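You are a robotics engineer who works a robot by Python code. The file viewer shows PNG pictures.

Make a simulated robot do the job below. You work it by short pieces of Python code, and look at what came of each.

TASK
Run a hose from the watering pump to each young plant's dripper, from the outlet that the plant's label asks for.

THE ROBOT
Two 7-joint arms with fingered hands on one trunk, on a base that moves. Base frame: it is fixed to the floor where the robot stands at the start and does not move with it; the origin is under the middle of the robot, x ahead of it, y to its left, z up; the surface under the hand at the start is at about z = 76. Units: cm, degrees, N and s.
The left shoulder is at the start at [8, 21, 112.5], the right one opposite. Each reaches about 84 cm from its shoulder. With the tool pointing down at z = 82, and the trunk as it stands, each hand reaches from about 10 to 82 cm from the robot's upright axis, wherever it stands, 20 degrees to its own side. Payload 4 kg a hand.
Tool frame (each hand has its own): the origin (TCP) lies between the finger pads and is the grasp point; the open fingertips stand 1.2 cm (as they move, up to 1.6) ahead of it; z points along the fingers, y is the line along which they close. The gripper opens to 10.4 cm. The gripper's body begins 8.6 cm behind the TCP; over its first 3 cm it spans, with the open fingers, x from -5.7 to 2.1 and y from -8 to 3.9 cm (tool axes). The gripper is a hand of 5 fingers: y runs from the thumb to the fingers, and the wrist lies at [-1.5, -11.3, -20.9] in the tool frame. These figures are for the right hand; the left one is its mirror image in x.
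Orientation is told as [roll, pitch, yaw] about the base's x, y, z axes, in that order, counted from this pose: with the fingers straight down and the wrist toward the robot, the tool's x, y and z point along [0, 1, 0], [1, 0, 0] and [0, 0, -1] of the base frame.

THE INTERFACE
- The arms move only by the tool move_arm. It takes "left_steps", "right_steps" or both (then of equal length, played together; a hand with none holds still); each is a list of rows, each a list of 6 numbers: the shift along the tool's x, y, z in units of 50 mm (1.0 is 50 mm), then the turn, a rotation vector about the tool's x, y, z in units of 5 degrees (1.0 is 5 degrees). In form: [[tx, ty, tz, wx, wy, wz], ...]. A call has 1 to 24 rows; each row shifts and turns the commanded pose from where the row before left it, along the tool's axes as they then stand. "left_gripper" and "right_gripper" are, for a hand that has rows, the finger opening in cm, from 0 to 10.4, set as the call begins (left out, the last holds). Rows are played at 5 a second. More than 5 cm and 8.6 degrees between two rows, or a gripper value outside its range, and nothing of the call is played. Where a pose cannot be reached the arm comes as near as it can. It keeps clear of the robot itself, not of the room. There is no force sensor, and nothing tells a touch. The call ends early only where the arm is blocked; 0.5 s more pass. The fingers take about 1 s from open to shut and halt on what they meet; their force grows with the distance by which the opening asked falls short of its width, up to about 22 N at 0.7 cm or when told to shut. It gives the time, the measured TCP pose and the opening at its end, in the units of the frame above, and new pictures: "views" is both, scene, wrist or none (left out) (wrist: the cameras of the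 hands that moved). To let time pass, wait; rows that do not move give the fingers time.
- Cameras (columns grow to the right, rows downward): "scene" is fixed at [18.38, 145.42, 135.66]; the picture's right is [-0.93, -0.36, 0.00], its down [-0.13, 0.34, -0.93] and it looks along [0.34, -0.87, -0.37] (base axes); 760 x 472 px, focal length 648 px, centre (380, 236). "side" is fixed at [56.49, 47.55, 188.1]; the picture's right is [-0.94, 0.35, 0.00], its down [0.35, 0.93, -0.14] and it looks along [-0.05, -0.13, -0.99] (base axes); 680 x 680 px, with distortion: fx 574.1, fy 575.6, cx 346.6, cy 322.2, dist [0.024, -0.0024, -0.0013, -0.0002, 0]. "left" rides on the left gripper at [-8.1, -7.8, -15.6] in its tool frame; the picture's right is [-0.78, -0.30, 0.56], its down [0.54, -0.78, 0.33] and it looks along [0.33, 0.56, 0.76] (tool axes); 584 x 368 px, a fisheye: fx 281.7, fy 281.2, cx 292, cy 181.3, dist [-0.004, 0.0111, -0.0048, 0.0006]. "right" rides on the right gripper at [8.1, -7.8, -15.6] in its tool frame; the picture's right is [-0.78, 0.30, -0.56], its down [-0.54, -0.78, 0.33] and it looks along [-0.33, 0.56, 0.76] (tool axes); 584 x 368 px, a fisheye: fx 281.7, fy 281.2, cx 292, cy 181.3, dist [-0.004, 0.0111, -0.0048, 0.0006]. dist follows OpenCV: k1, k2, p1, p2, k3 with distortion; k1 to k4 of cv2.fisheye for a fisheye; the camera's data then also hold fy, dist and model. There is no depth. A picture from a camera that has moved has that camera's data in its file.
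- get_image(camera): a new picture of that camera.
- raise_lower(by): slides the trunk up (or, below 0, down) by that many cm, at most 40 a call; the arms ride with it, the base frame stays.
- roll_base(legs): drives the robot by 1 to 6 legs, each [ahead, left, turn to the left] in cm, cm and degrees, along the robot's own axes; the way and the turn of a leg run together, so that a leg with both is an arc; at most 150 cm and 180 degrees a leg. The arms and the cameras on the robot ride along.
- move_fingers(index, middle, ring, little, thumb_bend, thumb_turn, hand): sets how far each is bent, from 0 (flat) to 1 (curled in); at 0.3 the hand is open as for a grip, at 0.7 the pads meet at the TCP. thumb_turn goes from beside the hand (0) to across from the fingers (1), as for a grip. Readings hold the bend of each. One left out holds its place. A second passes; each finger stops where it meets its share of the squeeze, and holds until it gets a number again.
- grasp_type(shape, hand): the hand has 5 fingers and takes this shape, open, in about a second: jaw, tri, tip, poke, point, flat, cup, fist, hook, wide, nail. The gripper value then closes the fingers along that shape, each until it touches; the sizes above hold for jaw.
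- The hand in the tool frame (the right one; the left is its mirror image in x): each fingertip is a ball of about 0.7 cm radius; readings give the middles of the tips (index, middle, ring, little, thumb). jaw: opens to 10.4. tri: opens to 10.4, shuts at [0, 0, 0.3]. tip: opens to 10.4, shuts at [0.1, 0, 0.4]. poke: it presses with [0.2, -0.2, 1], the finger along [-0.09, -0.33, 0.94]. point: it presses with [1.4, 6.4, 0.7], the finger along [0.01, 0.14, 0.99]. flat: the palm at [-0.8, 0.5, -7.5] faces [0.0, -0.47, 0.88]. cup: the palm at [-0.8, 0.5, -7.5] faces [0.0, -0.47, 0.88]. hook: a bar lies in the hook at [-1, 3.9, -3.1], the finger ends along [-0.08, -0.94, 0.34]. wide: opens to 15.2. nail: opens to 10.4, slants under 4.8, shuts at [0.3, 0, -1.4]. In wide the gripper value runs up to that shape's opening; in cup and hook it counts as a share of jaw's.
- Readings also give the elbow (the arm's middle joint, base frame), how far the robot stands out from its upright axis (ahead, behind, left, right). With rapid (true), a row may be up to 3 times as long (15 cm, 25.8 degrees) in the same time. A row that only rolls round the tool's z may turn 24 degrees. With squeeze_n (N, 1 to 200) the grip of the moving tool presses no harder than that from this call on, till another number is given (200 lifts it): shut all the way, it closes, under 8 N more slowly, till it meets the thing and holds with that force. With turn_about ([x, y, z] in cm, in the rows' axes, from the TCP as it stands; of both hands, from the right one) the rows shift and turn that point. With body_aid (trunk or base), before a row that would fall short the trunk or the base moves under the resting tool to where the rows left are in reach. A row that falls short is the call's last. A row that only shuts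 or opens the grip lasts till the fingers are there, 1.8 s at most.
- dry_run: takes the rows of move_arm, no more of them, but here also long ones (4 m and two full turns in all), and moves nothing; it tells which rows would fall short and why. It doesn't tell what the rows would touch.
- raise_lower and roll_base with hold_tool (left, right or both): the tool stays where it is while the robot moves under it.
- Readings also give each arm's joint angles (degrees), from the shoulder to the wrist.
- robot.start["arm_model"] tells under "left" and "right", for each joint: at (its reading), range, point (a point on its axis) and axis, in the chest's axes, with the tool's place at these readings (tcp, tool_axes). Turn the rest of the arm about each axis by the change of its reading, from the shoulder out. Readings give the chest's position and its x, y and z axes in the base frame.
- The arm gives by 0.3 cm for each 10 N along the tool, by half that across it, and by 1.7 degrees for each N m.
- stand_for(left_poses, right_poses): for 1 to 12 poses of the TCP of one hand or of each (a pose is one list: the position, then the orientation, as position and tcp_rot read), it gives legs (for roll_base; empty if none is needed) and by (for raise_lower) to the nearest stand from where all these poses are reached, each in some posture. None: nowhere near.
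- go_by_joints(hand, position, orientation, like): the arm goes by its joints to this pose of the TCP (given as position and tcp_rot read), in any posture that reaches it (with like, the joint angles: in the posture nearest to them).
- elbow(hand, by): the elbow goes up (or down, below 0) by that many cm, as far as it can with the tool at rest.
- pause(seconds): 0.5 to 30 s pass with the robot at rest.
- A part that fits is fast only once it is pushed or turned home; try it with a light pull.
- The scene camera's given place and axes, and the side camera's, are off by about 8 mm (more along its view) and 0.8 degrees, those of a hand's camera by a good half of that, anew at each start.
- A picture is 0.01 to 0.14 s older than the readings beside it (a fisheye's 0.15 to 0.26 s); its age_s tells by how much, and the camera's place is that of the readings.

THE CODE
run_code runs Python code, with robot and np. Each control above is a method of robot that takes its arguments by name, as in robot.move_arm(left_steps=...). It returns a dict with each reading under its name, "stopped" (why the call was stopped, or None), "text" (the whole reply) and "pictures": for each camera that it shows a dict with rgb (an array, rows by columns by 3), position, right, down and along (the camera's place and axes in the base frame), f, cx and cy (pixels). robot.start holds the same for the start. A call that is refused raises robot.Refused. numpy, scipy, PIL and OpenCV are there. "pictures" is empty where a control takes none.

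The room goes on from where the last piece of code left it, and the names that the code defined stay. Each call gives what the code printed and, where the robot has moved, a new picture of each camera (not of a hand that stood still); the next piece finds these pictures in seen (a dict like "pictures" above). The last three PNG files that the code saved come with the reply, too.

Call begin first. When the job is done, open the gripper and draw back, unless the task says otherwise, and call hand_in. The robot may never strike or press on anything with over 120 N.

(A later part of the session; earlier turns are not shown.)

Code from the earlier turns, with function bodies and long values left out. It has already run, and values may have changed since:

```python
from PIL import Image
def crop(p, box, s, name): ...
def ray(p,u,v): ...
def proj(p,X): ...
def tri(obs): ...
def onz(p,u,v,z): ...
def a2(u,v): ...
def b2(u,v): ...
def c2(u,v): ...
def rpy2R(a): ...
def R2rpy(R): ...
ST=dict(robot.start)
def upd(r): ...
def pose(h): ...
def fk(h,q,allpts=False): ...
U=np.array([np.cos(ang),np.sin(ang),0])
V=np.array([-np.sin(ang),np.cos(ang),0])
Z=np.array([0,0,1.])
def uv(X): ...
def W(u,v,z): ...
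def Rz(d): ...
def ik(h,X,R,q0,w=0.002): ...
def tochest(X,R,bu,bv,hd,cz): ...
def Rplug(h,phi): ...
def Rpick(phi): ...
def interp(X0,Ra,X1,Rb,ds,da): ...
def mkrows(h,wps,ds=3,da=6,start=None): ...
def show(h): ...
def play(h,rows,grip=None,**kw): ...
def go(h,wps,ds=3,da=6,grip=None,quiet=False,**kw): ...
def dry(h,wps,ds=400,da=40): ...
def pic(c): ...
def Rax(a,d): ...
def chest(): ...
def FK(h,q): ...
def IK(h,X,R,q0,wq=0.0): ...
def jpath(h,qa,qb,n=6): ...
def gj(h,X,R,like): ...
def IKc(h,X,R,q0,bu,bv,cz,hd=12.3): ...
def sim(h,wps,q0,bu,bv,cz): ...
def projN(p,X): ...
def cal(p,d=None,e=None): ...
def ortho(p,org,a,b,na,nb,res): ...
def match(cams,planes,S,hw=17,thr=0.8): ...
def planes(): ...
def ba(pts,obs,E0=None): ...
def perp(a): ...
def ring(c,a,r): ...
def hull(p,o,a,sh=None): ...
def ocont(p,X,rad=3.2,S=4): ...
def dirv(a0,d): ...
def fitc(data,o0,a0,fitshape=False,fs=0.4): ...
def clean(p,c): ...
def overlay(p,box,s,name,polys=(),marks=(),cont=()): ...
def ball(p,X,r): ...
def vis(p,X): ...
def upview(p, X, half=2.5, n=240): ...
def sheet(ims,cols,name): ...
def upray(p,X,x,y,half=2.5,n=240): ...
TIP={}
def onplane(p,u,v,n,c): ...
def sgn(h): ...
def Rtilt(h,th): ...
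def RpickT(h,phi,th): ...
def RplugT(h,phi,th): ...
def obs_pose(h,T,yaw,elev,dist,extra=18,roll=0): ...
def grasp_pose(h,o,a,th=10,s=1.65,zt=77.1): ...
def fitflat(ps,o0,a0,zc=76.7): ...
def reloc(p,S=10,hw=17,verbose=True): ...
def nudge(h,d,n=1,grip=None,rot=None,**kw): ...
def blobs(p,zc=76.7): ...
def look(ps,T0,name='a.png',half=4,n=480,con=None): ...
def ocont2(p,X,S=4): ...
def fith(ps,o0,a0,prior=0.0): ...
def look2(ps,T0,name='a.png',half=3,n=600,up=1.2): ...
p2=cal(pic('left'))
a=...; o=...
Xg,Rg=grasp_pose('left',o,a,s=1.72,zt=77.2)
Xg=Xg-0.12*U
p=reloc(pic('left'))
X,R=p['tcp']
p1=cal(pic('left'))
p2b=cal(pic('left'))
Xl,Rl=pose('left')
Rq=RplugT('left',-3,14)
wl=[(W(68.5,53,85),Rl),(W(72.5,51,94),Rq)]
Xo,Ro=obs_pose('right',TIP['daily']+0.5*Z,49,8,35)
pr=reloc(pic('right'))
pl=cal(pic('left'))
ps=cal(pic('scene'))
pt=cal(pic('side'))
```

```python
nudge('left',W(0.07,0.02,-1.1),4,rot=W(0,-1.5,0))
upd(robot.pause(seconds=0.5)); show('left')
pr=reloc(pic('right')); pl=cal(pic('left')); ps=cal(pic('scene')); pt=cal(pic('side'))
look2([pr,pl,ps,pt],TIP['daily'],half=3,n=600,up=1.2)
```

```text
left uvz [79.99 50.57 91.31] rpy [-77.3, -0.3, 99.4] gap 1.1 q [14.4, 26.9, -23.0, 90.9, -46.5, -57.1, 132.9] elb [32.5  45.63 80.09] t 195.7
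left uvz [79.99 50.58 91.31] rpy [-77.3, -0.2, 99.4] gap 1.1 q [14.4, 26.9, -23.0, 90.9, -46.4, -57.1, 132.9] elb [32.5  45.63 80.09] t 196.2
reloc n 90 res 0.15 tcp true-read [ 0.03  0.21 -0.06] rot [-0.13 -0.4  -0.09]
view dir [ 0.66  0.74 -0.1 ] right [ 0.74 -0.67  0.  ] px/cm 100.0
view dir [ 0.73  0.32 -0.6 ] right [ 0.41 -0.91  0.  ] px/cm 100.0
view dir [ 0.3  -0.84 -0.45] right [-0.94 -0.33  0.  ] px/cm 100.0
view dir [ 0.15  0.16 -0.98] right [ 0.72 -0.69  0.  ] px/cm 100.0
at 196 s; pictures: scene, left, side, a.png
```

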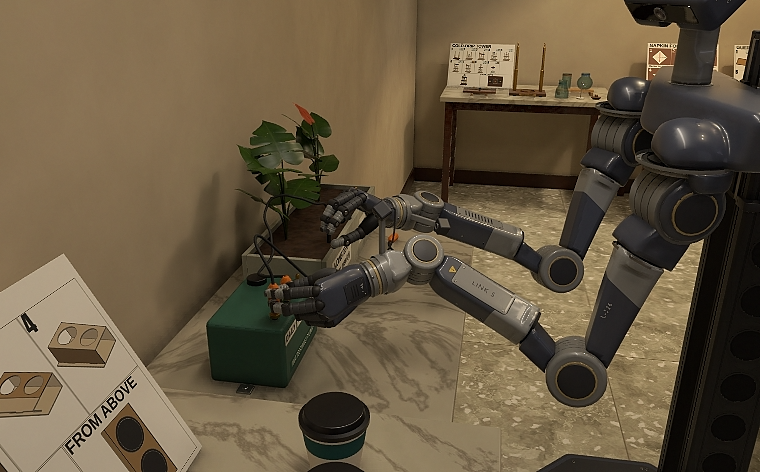

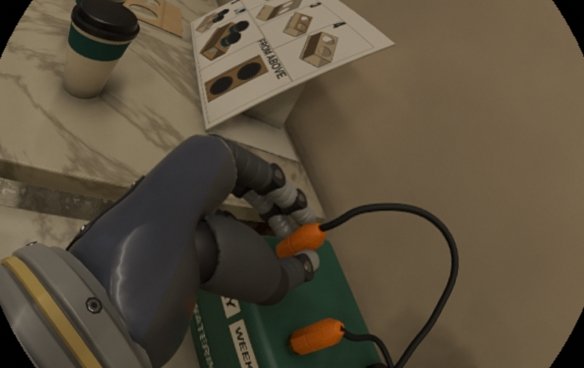

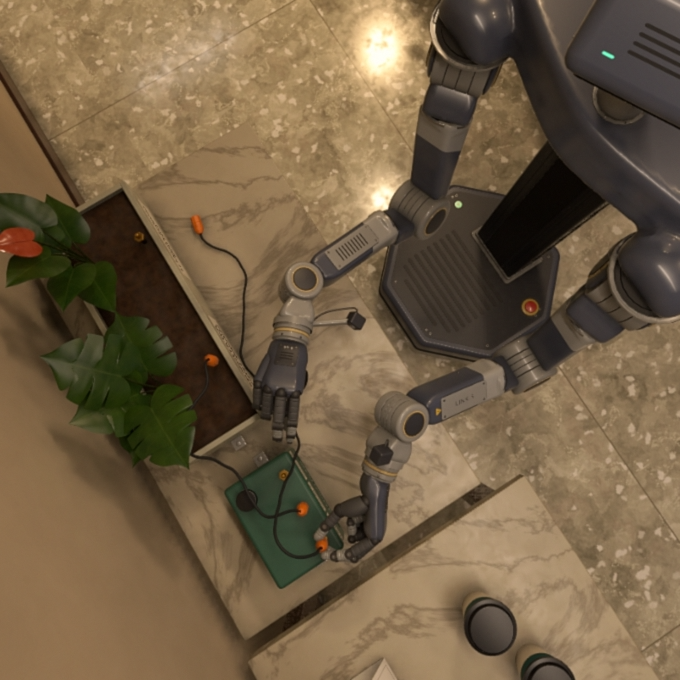

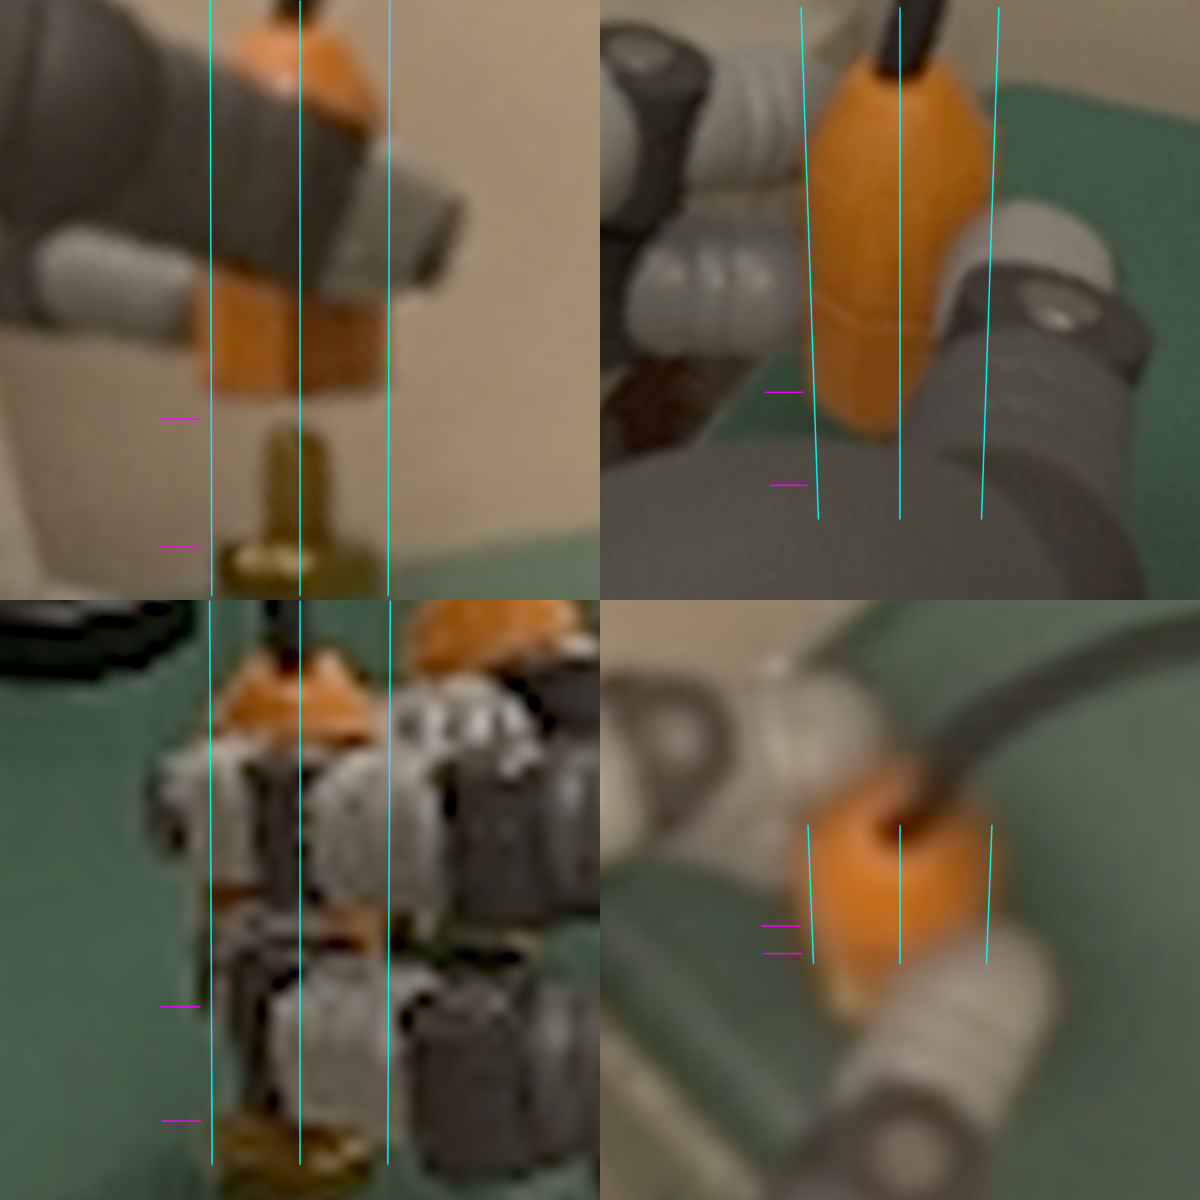

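```python
seq=[]
for d in(W(0,-0.02,-0.4),W(0,0,-0.4),W(0,0,-0.4)):
    nudge('left',d,2); seq.append(reloc(pic('right'),verbose=False))
look2(seq+[cal(pic('scene'))],TIP['daily'],half=3,n=600,up=0.6)
```

```text
left uvz [79.87 50.61 91.1 ] rpy [-77.3, -0.3, 99.4] gap 1.27 q [14.4, 26.5, -23.0, 90.9, -46.8, -56.8, 133.2] elb [32.77 45.84 79.99] t 197.6
left uvz [79.96 50.55 90.68] rpy [-77.3, -0.2, 99.4] gap 1.28 q [14.4, 26.2, -23.0, 90.4, -47.3, -56.2, 133.9] elb [32.38 45.58 79.71] t 198.6
left uvz [79.96 50.64 90.49] rpy [-77.4, -0.5, 99.5] gap 1.3 q [14.4, 25.9, -22.9, 90.1, -48.0, -55.8, 134.6] elb [32.3  45.52 79.72] t 199.5
view dir [ 0.66  0.74 -0.12] right [ 0.74 -0.67  0.  ] px/cm 100.0
view dir [ 0.66  0.74 -0.12] right [ 0.74 -0.67  0.  ] px/cm 100.0
view dir [ 0.66  0.74 -0.12] right [ 0.74 -0.67  0.  ] px/cm 100.0
view dir [ 0.3  -0.84 -0.45] right [-0.94 -0.33  0.  ] px/cm 100.0
at 200 s; pictures: scene, left, side, a.png
```

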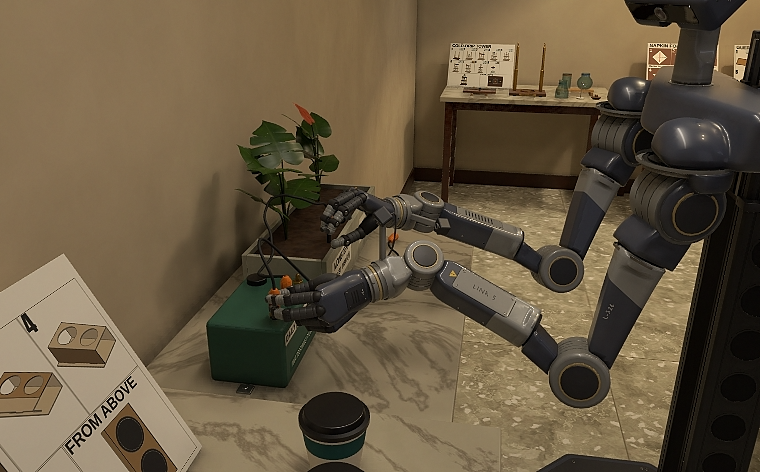

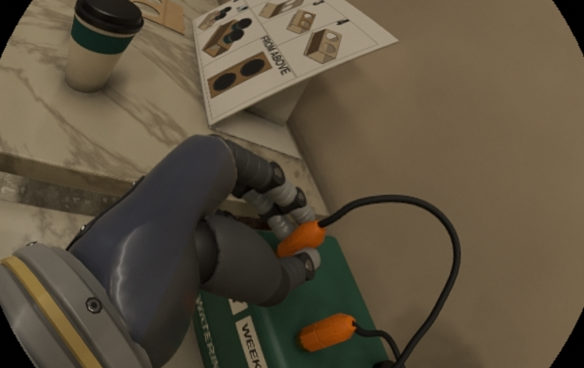

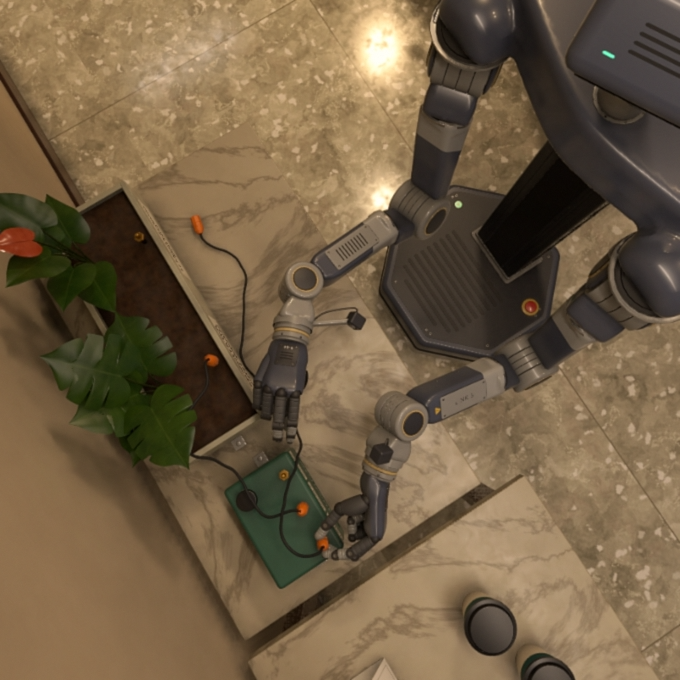

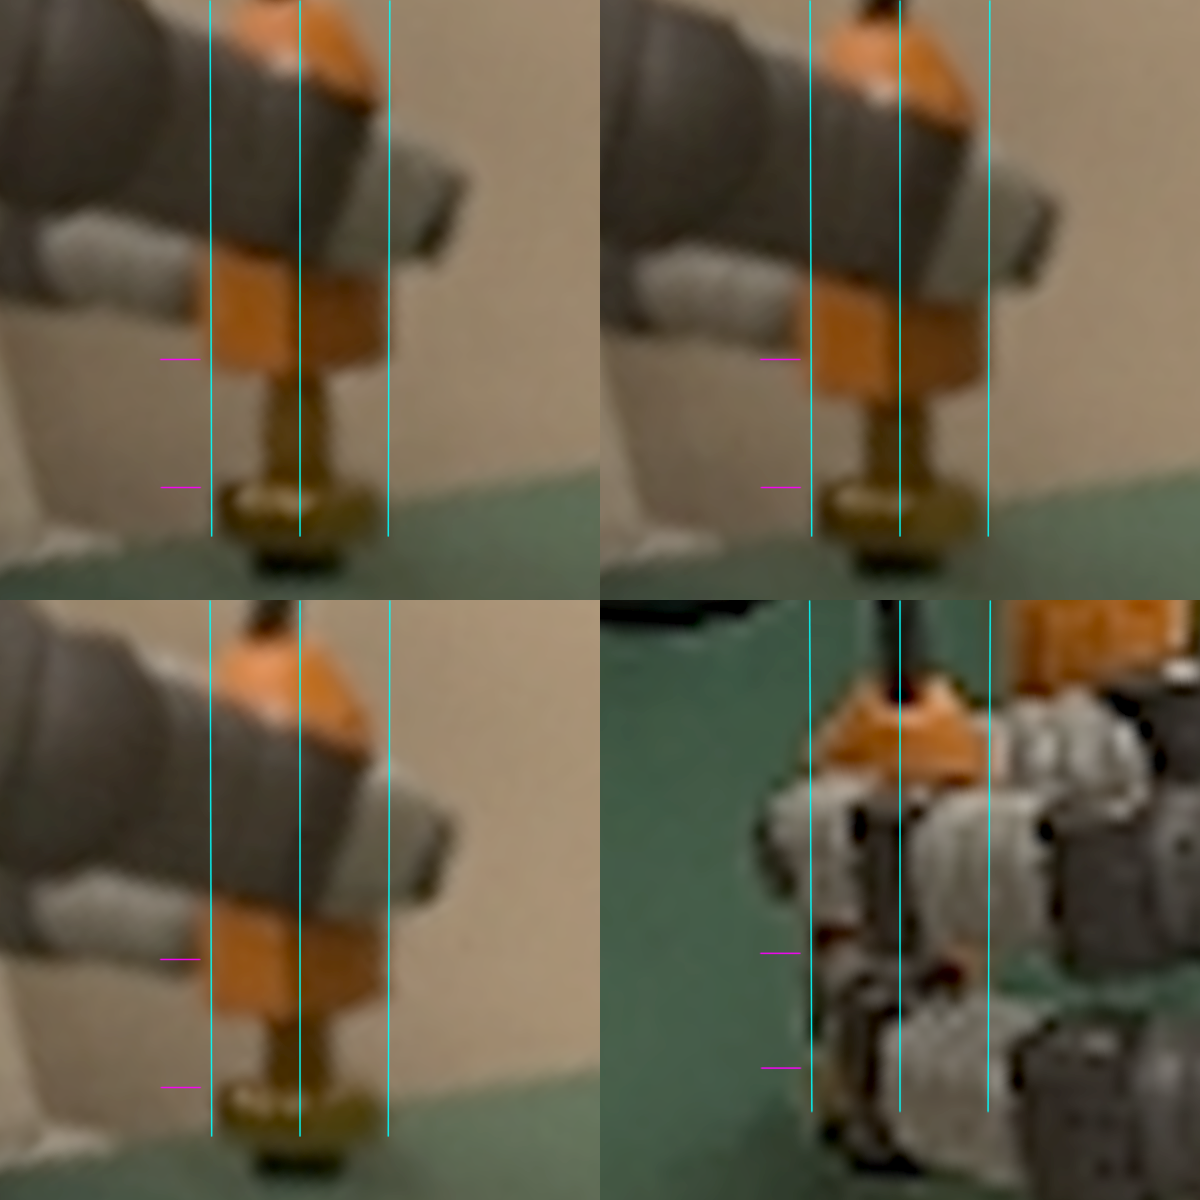

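```python
seq=[]
nudge('left',W(0.12,-0.14,-0.15),2,rot=W(2,1.5,0)); seq.append(reloc(pic('right'),verbose=False))
for d in(W(0,0,-0.4),W(0,0,-0.4)):
    nudge('left',d,2); seq.append(reloc(pic('right'),verbose=False))
look2(seq+[cal(pic('scene'))],TIP['daily'],half=3,n=600,up=0.3)
```

```text
left uvz [80.19 50.59 90.33] rpy [-76.1, -2.1, 99.8] gap 1.29 q [14.1, 26.4, -23.2, 89.5, -48.4, -56.7, 132.9] elb [32.66 45.61 79.9 ] t 200.4
left uvz [79.93 50.59 90.21] rpy [-76.3, -2.2, 99.4] gap 1.29 q [14.3, 25.9, -23.2, 89.4, -48.9, -55.6, 133.6] elb [32.52 45.78 79.75] t 201.3
left uvz [80.06 50.56 90.03] rpy [-76.8, -2.4, 99.2] gap 1.29 q [14.3, 25.7, -23.2, 89.2, -49.4, -55.2, 134.1] elb [32.24 45.74 79.68] t 202.0
view dir [ 0.66  0.74 -0.12] right [ 0.74 -0.67  0.  ] px/cm 100.0
view dir [ 0.66  0.74 -0.12] right [ 0.74 -0.67  0.  ] px/cm 100.0
view dir [ 0.66  0.74 -0.12] right [ 0.74 -0.67  0.  ] px/cm 100.0
view dir [ 0.3  -0.84 -0.45] right [-0.94 -0.33  0.  ] px/cm 100.0
at 202 s; pictures: scene, left, side, a.png
```

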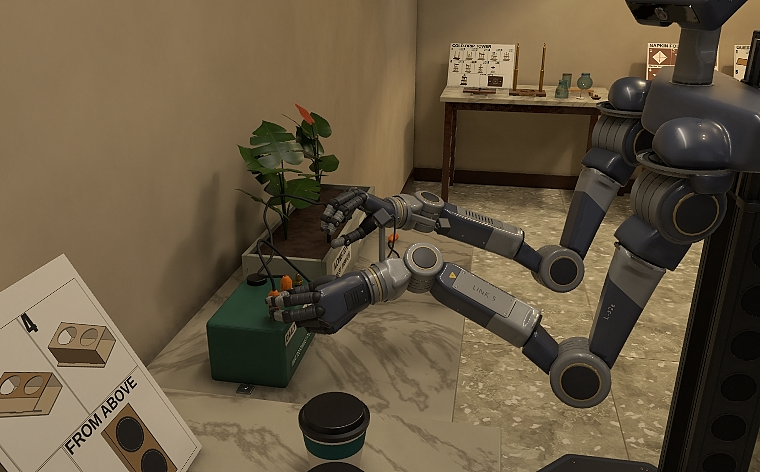

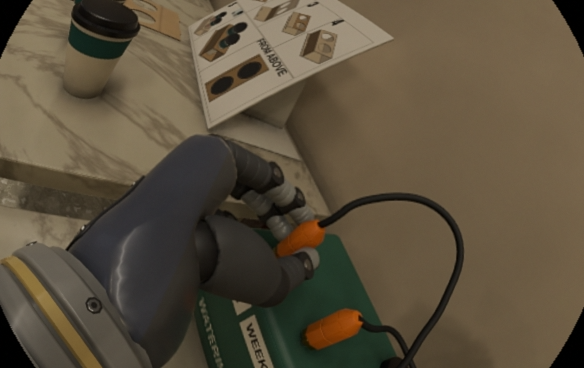

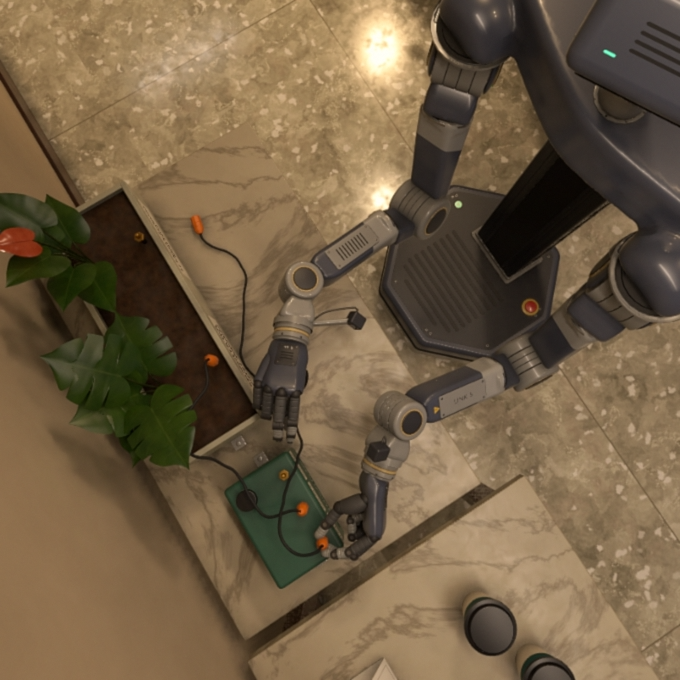

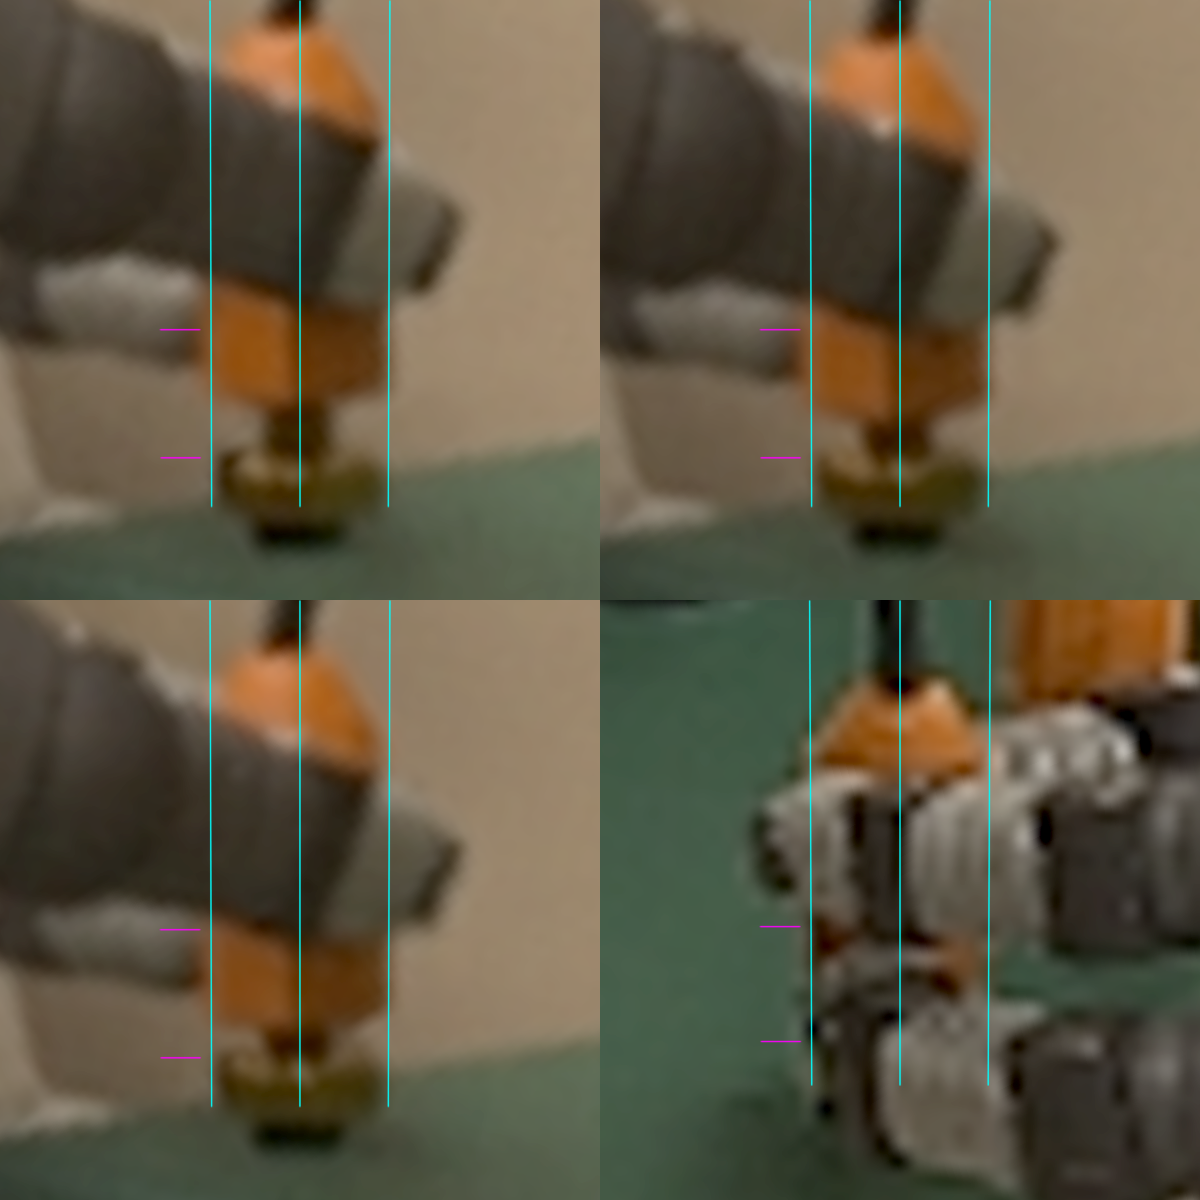

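```python
seq=[]
for d in(W(0.04,-0.05,-0.25),W(0,0,-0.2)):
    nudge('left',d,2); seq.append(reloc(pic('right'),verbose=False)); print(ST['left_fingertips'])
look2(seq,TIP['daily'],half=3,n=600,up=0.3)
Image.fromarray(upview(seq[-1],TIP['daily']-3*U,7,700)[0]).save('b.png')
```

```text
left uvz [80.06 50.49 89.72] rpy [-76.6, -2.4, 99.2] gap 1.29 q [14.3, 25.5, -23.2, 88.8, -49.7, -54.9, 134.5] elb [32.09 45.39 79.69] t 202.8
[[-0.77, 1.43, 0.43], [0.99, 1.33, 0.22], [2.44, -0.36, -6.43], [3.69, -0.45, -7.09], [-0.04, -1.32, 0.23]]
left uvz [80.05 50.49 89.7 ] rpy [-76.7, -2.4, 99.2] gap 1.29 q [14.3, 25.4, -23.2, 88.7, -49.9, -54.7, 134.8] elb [32.09 45.39 79.69] t 203.3
[[-0.77, 1.43, 0.43], [0.99, 1.33, 0.22], [2.44, -0.36, -6.43], [3.69, -0.45, -7.09], [-0.04, -1.32, 0.23]]
view dir [ 0.66  0.74 -0.12] right [ 0.74 -0.67  0.  ] px/cm 100.0
view dir [ 0.66  0.74 -0.13] right [ 0.74 -0.67  0.  ] px/cm 100.0
at 203 s; pictures: scene, left, side, a.png, b.png
```

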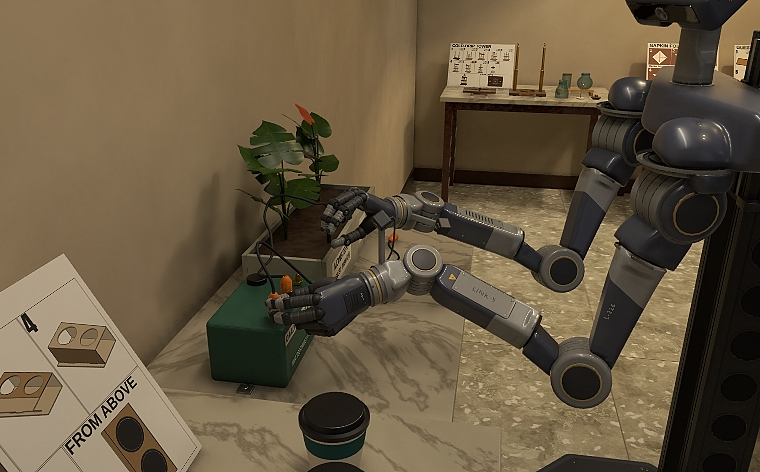

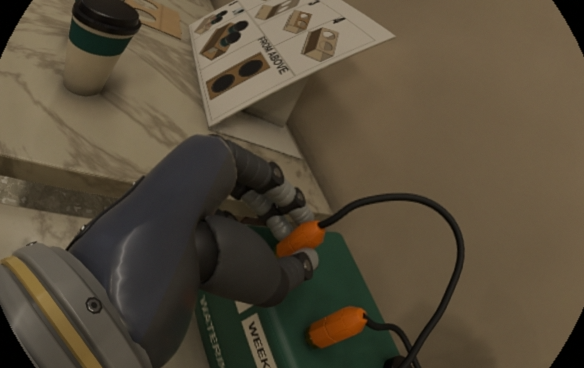

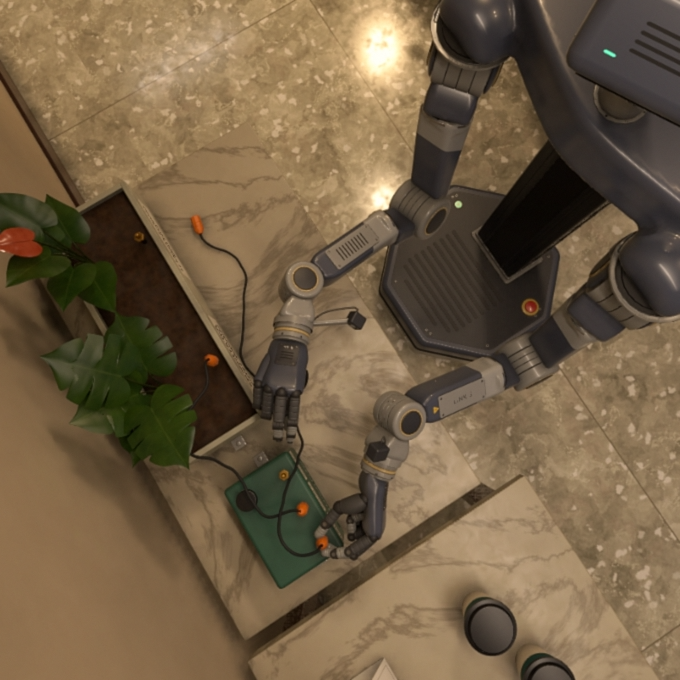

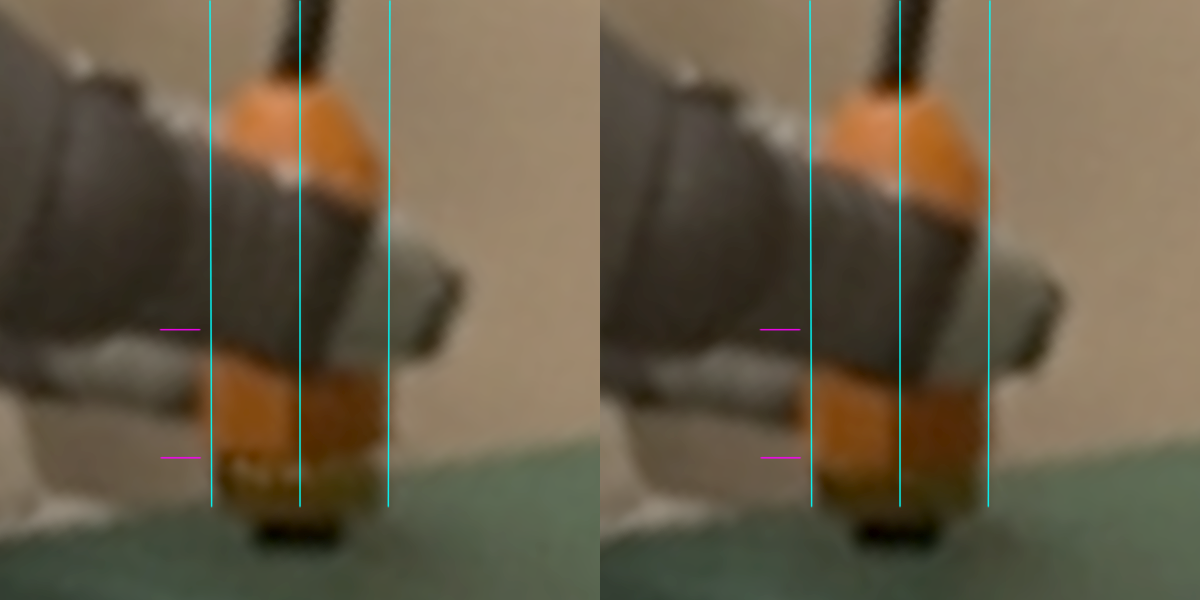

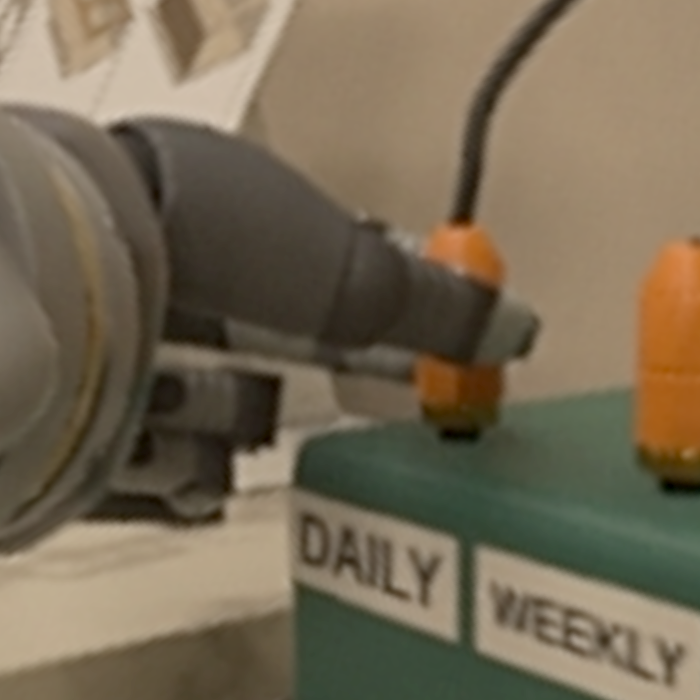

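```python
seq=[]
for d in(W(0,0,0.9),W(0,0,0.45)):
    nudge('left',d,3); seq.append(reloc(pic('right'),verbose=False))
look2(seq,TIP['daily'],half=3,n=600,up=0.3)
```

```text
left uvz [80.15 50.51 89.79] rpy [-75.9, -2.1, 99.4] gap 1.3 q [14.1, 25.8, -23.1, 89.2, -48.8, -55.8, 133.5] elb [32.73 45.58 79.73] t 204.2
left uvz [80.16 50.34 90.12] rpy [-75.7, -2.0, 99.3] gap 1.21 q [13.9, 26.1, -23.0, 89.6, -48.1, -56.5, 132.7] elb [32.6  45.38 79.49] t 205.3
view dir [ 0.66  0.74 -0.12] right [ 0.74 -0.67  0.  ] px/cm 100.0
view dir [ 0.66  0.74 -0.12] right [ 0.74 -0.67  0.  ] px/cm 100.0
at 205 s; pictures: scene, left, side, a.png
```

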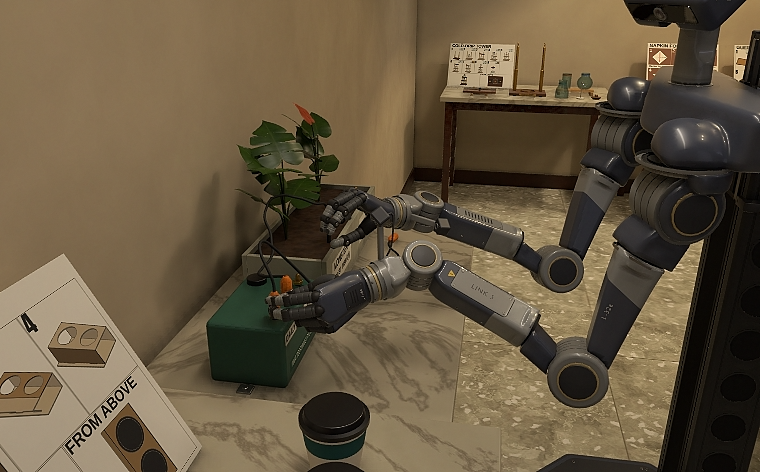

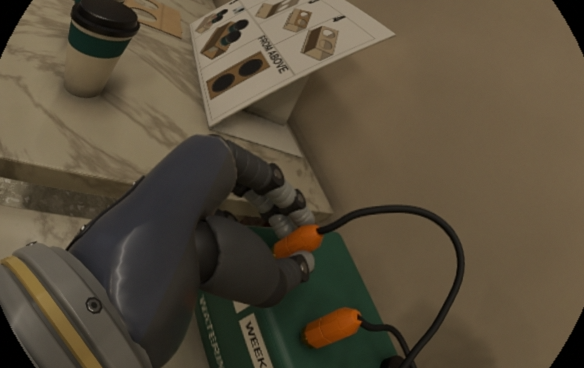

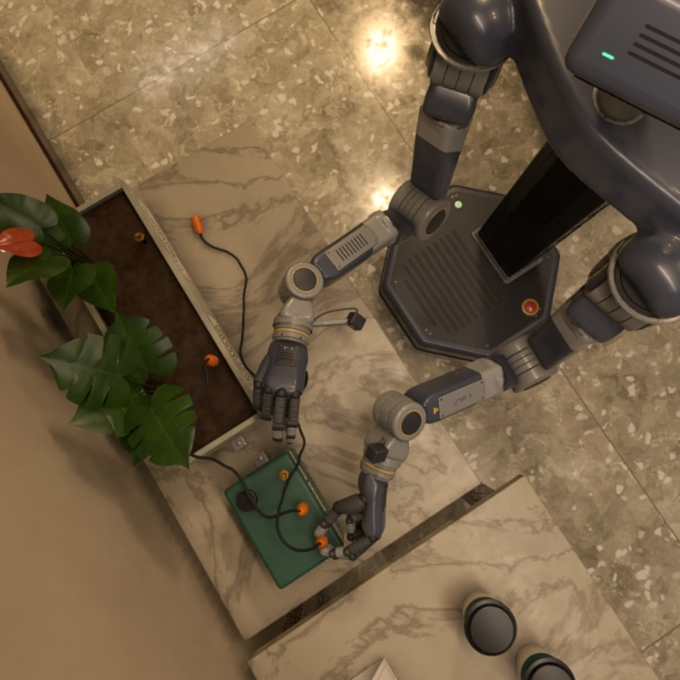

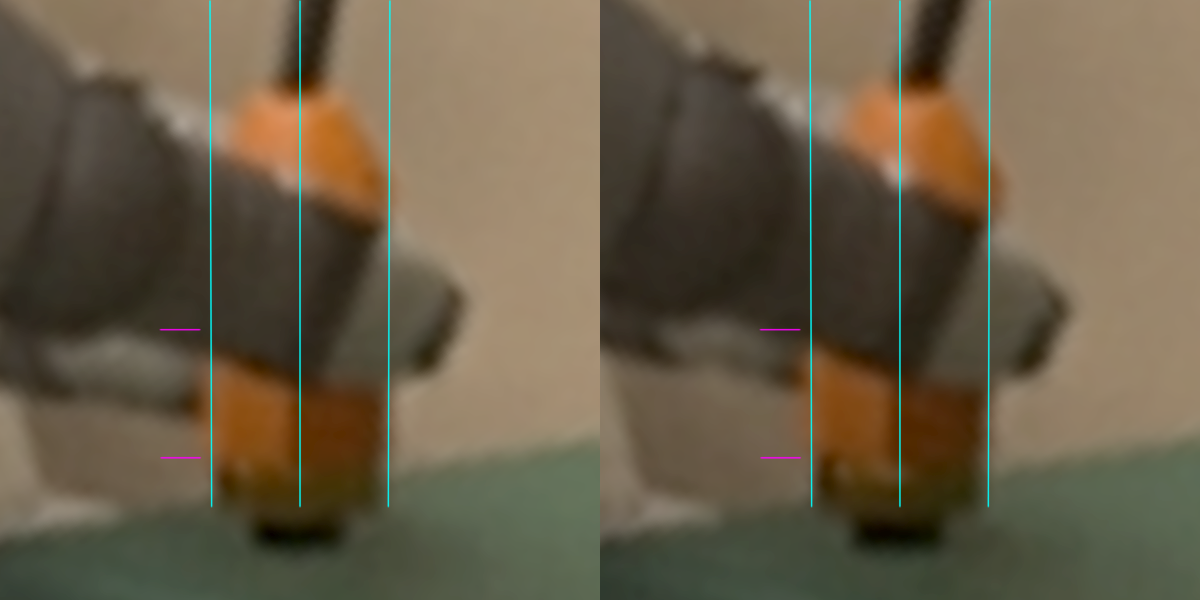

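```python
nudge('left',W(-0.06,0.08,-0.85),4)
nudge('left',W(0,0,0.35),2)
nudge('left',[0,0,0],1,grip=3.0)
X,R=pose('left')
nudge('left',-5*R[:,2],5)
pr=reloc(pic('right')); pl=cal(pic('left')); ps=cal(pic('scene'))
look2([pr,pl,ps],TIP['daily'],half=3,n=600,up=0.3)
```

```text
left uvz [79.94 50.39 89.9 ] rpy [-76.5, -2.2, 99.1] gap 1.16 q [14.1, 25.5, -23.0, 89.2, -49.3, -55.1, 133.9] elb [32.25 45.46 79.71] t 206.7
left uvz [79.94 50.41 89.92] rpy [-76.1, -2.2, 99.0] gap 1.17 q [14.1, 25.6, -22.9, 89.4, -48.7, -55.4, 133.3] elb [32.25 45.46 79.71] t 207.3
left uvz [80.24 50.36 89.88] rpy [-75.8, -2.2, 99.2] gap 2.98 q [14.0, 25.7, -22.9, 89.2, -48.7, -55.5, 133.4] elb [32.3  45.26 79.58] t 208.7
left uvz [75.25 50.61 90.87] rpy [-76.0, -2.1, 99.3] gap 2.98 q [15.6, 18.3, -22.5, 101.3, -47.4, -57.5, 127.2] elb [28.78 44.96 78.35] t 210.1
reloc n 92 res 0.17 tcp true-read [ 0.03  0.16 -0.12] rot [-0.05 -0.31 -0.19]
view dir [ 0.66  0.74 -0.12] right [ 0.74 -0.67  0.  ] px/cm 100.0
view dir [ 0.8   0.29 -0.53] right [ 0.34 -0.94  0.  ] px/cm 100.0
view dir [ 0.3  -0.84 -0.45] right [-0.94 -0.33  0.  ] px/cm 100.0
at 210 s; pictures: scene, left, side, a.png
```

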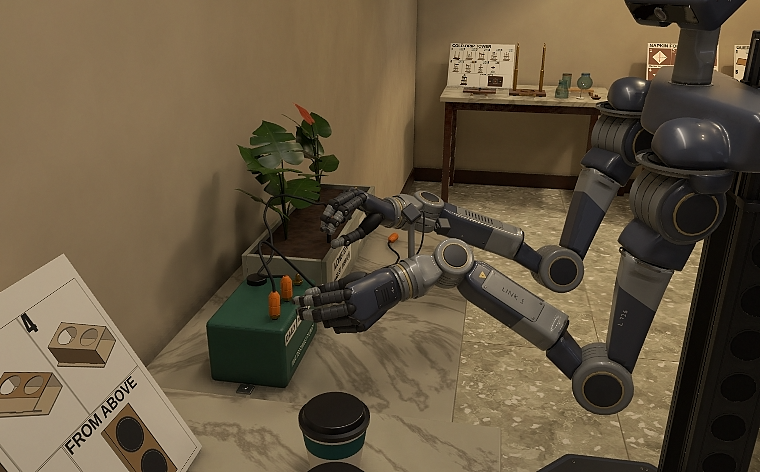

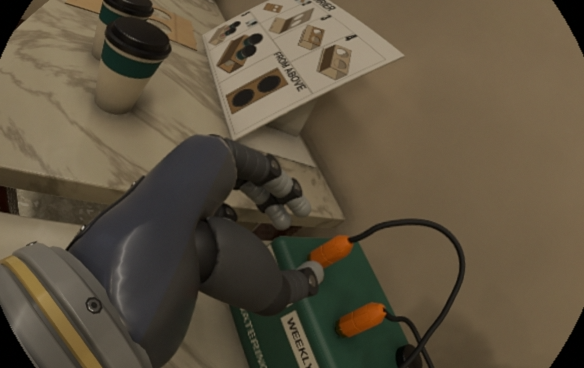

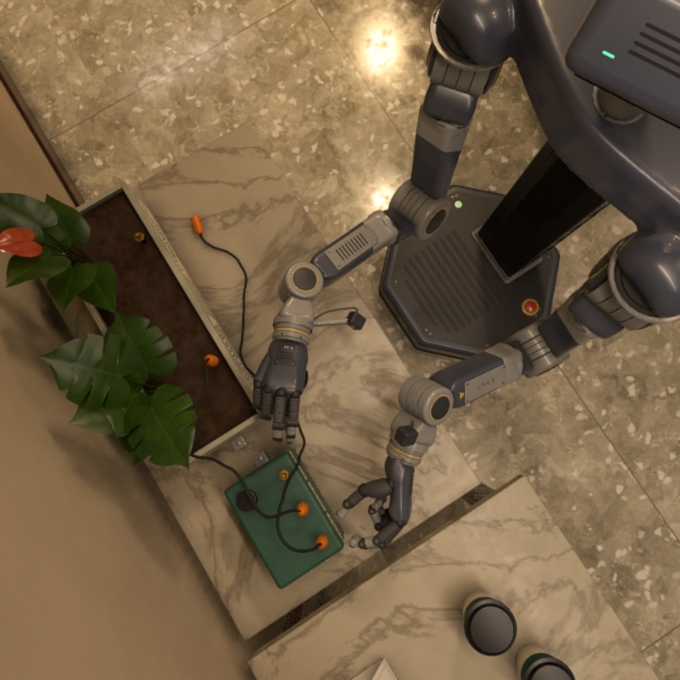

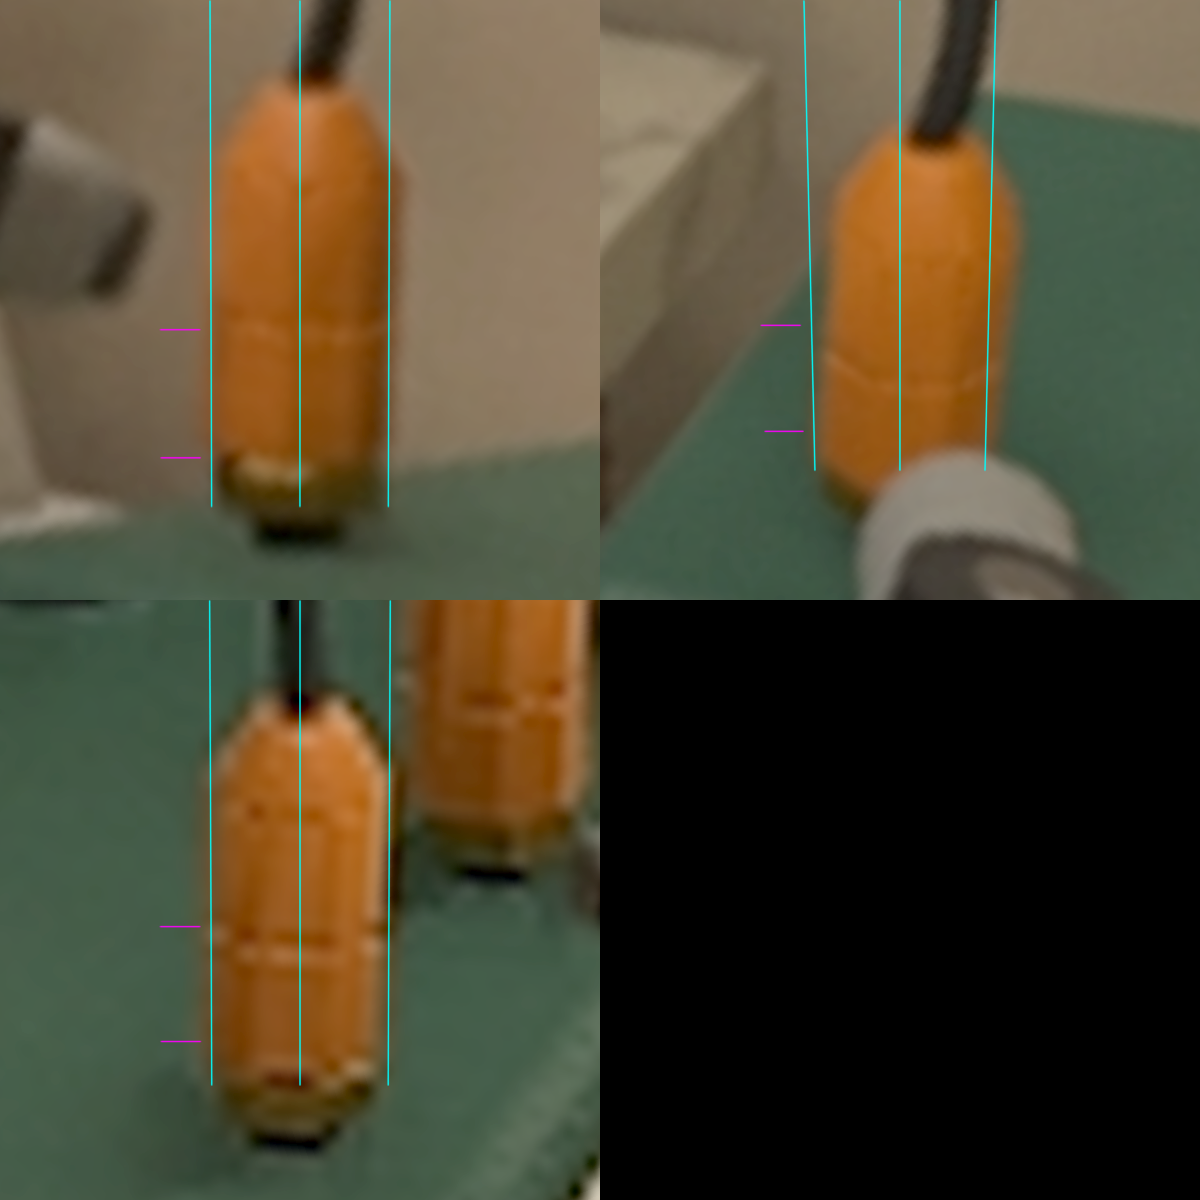

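```python
X,R=pose('left')
wl=[(W(72,50,94),R),(W(65,48,94),Rax(V,-25)@Rpick(0))]
r=dry('left',wl,10,10)
if 'every row' in r['text']: go('left',wl)
B=[(c,a) for c,a,n in blobs(cal(pic('side'))) if 50<c@U<78 and c@V<0]; print([(uv(c),uv(a)) for c,a in B])
c,a=B[0]; a=a*np.sign(a@V)
o,a,e=fitflat([cal(pic('side'))],c-1.7*a,a); print(uv(o),uv(a),e)
Xg,Rg=grasp_pose('right',o,a,s=1.72,zt=77.3); print(uv(Xg),R2rpy(Rg))
X,R=pose('right')
wr=[(W(70,20,96),R),(W(66,0,93),Rax(V,-25)@Rpick(15)),(Xg+11*Z-3*U,Rg),(Xg+4*Z,Rg)]
r=dry('right',wr+[(Xg,Rg)],10,10)
sim('right',[pose('right')]+wr,ST['right_joint angles'],13.7,20.9,107.7)
```

```text
every row is in reach
left fingertips at the last pose, as now bent (base frame): [[55.7, 60.3, 94.6], [55.2, 62.1, 94.6], [49.9, 62.5, 98.7], [49.3, 63.5, 99.3], [51.4, 60.3, 92.8]]
left uvz [65.03 48.   93.98] rpy [0.0, -24.8, 12.4] gap 2.98 q [45.0, 35.1, -32.2, 122.5, 23.6, -87.0, 7.1] elb [31.79 53.75 81.93] t 214.2
   err [ 0.03 -0.   -0.02] [-0.04  0.2   0.1 ]
[(array([ 70.77, -12.46,  76.7 ]), array([-0.2 , -0.98,  0.  ]))]
[ 70.43 -13.93  76.7 ] [0.24 0.97 0.  ] 0.24400023989592512
[ 70.85 -12.2   77.3 ] [-10.     0.    -1.53]
every row is in reach
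right fingertips at the last pose, as now bent (base frame): [[73.6, 4.0, 77.1], [73.6, 2.2, 77.4], [71.2, 1.8, 83.6], [71.1, 0.8, 84.4], [70.1, 3.2, 77.3]]
    [-38.  35.  29.  78.  69. -40. -75.] [33. 10. 82.]
    [-29.  24.  34.  98.  71. -57. -65.] 0.0 [30.  6. 80.]
    [-17.  33.  30. 120.   8. -93. -30.] 0.0 [35.  5. 82.]
    [  -8.   47.   26.   97.  -25. -100.  -20.] 0.0 [42.  3. 86.]
    [ -9.  40.  27.  89. -22. -86. -15.] 0.0 [39.  3. 84.]
at 214 s; pictures: scene, left, side
```

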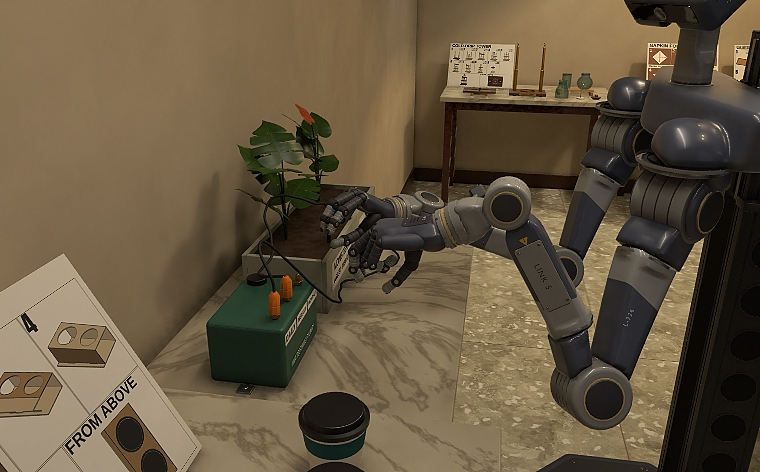

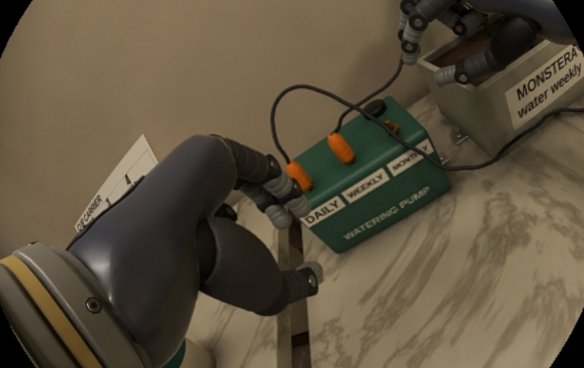

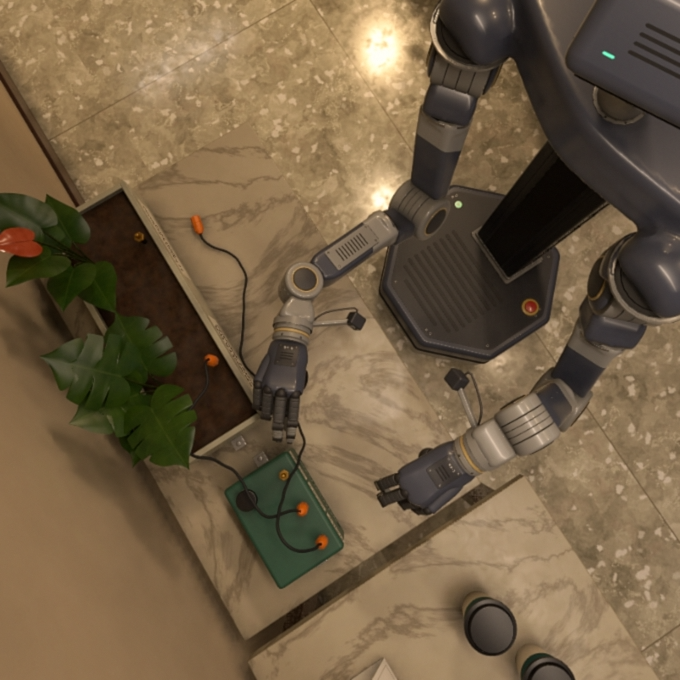

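```python
go('right',wr,grip=3.2)
p0=pic('right'); p=reloc(p0); o,a,e=fitflat([p],o,a); print(uv(o),uv(a),e)
X,R=p['tcp']
overlay(p,(190,160,370,310),5,'a.png',[hull(p,o,a)[1]]+[ball(p,X+R@np.array(ST['right_fingertips'][i]),0.7) for i in(0,1,4)])
```

```text
right uvz [ 70.96 -12.03  81.66] rpy [-10.3, 0.1, -1.3] gap 3.25 q [-7.7, 41.1, 26.1, 89.3, -22.0, -87.4, -15.2] elb [39.49  3.34 83.78] t 220.7
   err [0.1  0.17 0.36] [-0.3   0.11  0.23]
reloc n 82 res 0.11 tcp true-read [-0.04 -0.18 -0.14] rot [-0.03 -0.01  0.01]
[ 70.47 -13.99  76.7 ] [0.23 0.97 0.  ] 0.20828828669240806
at 221 s; pictures: scene, right, side, a.png
```

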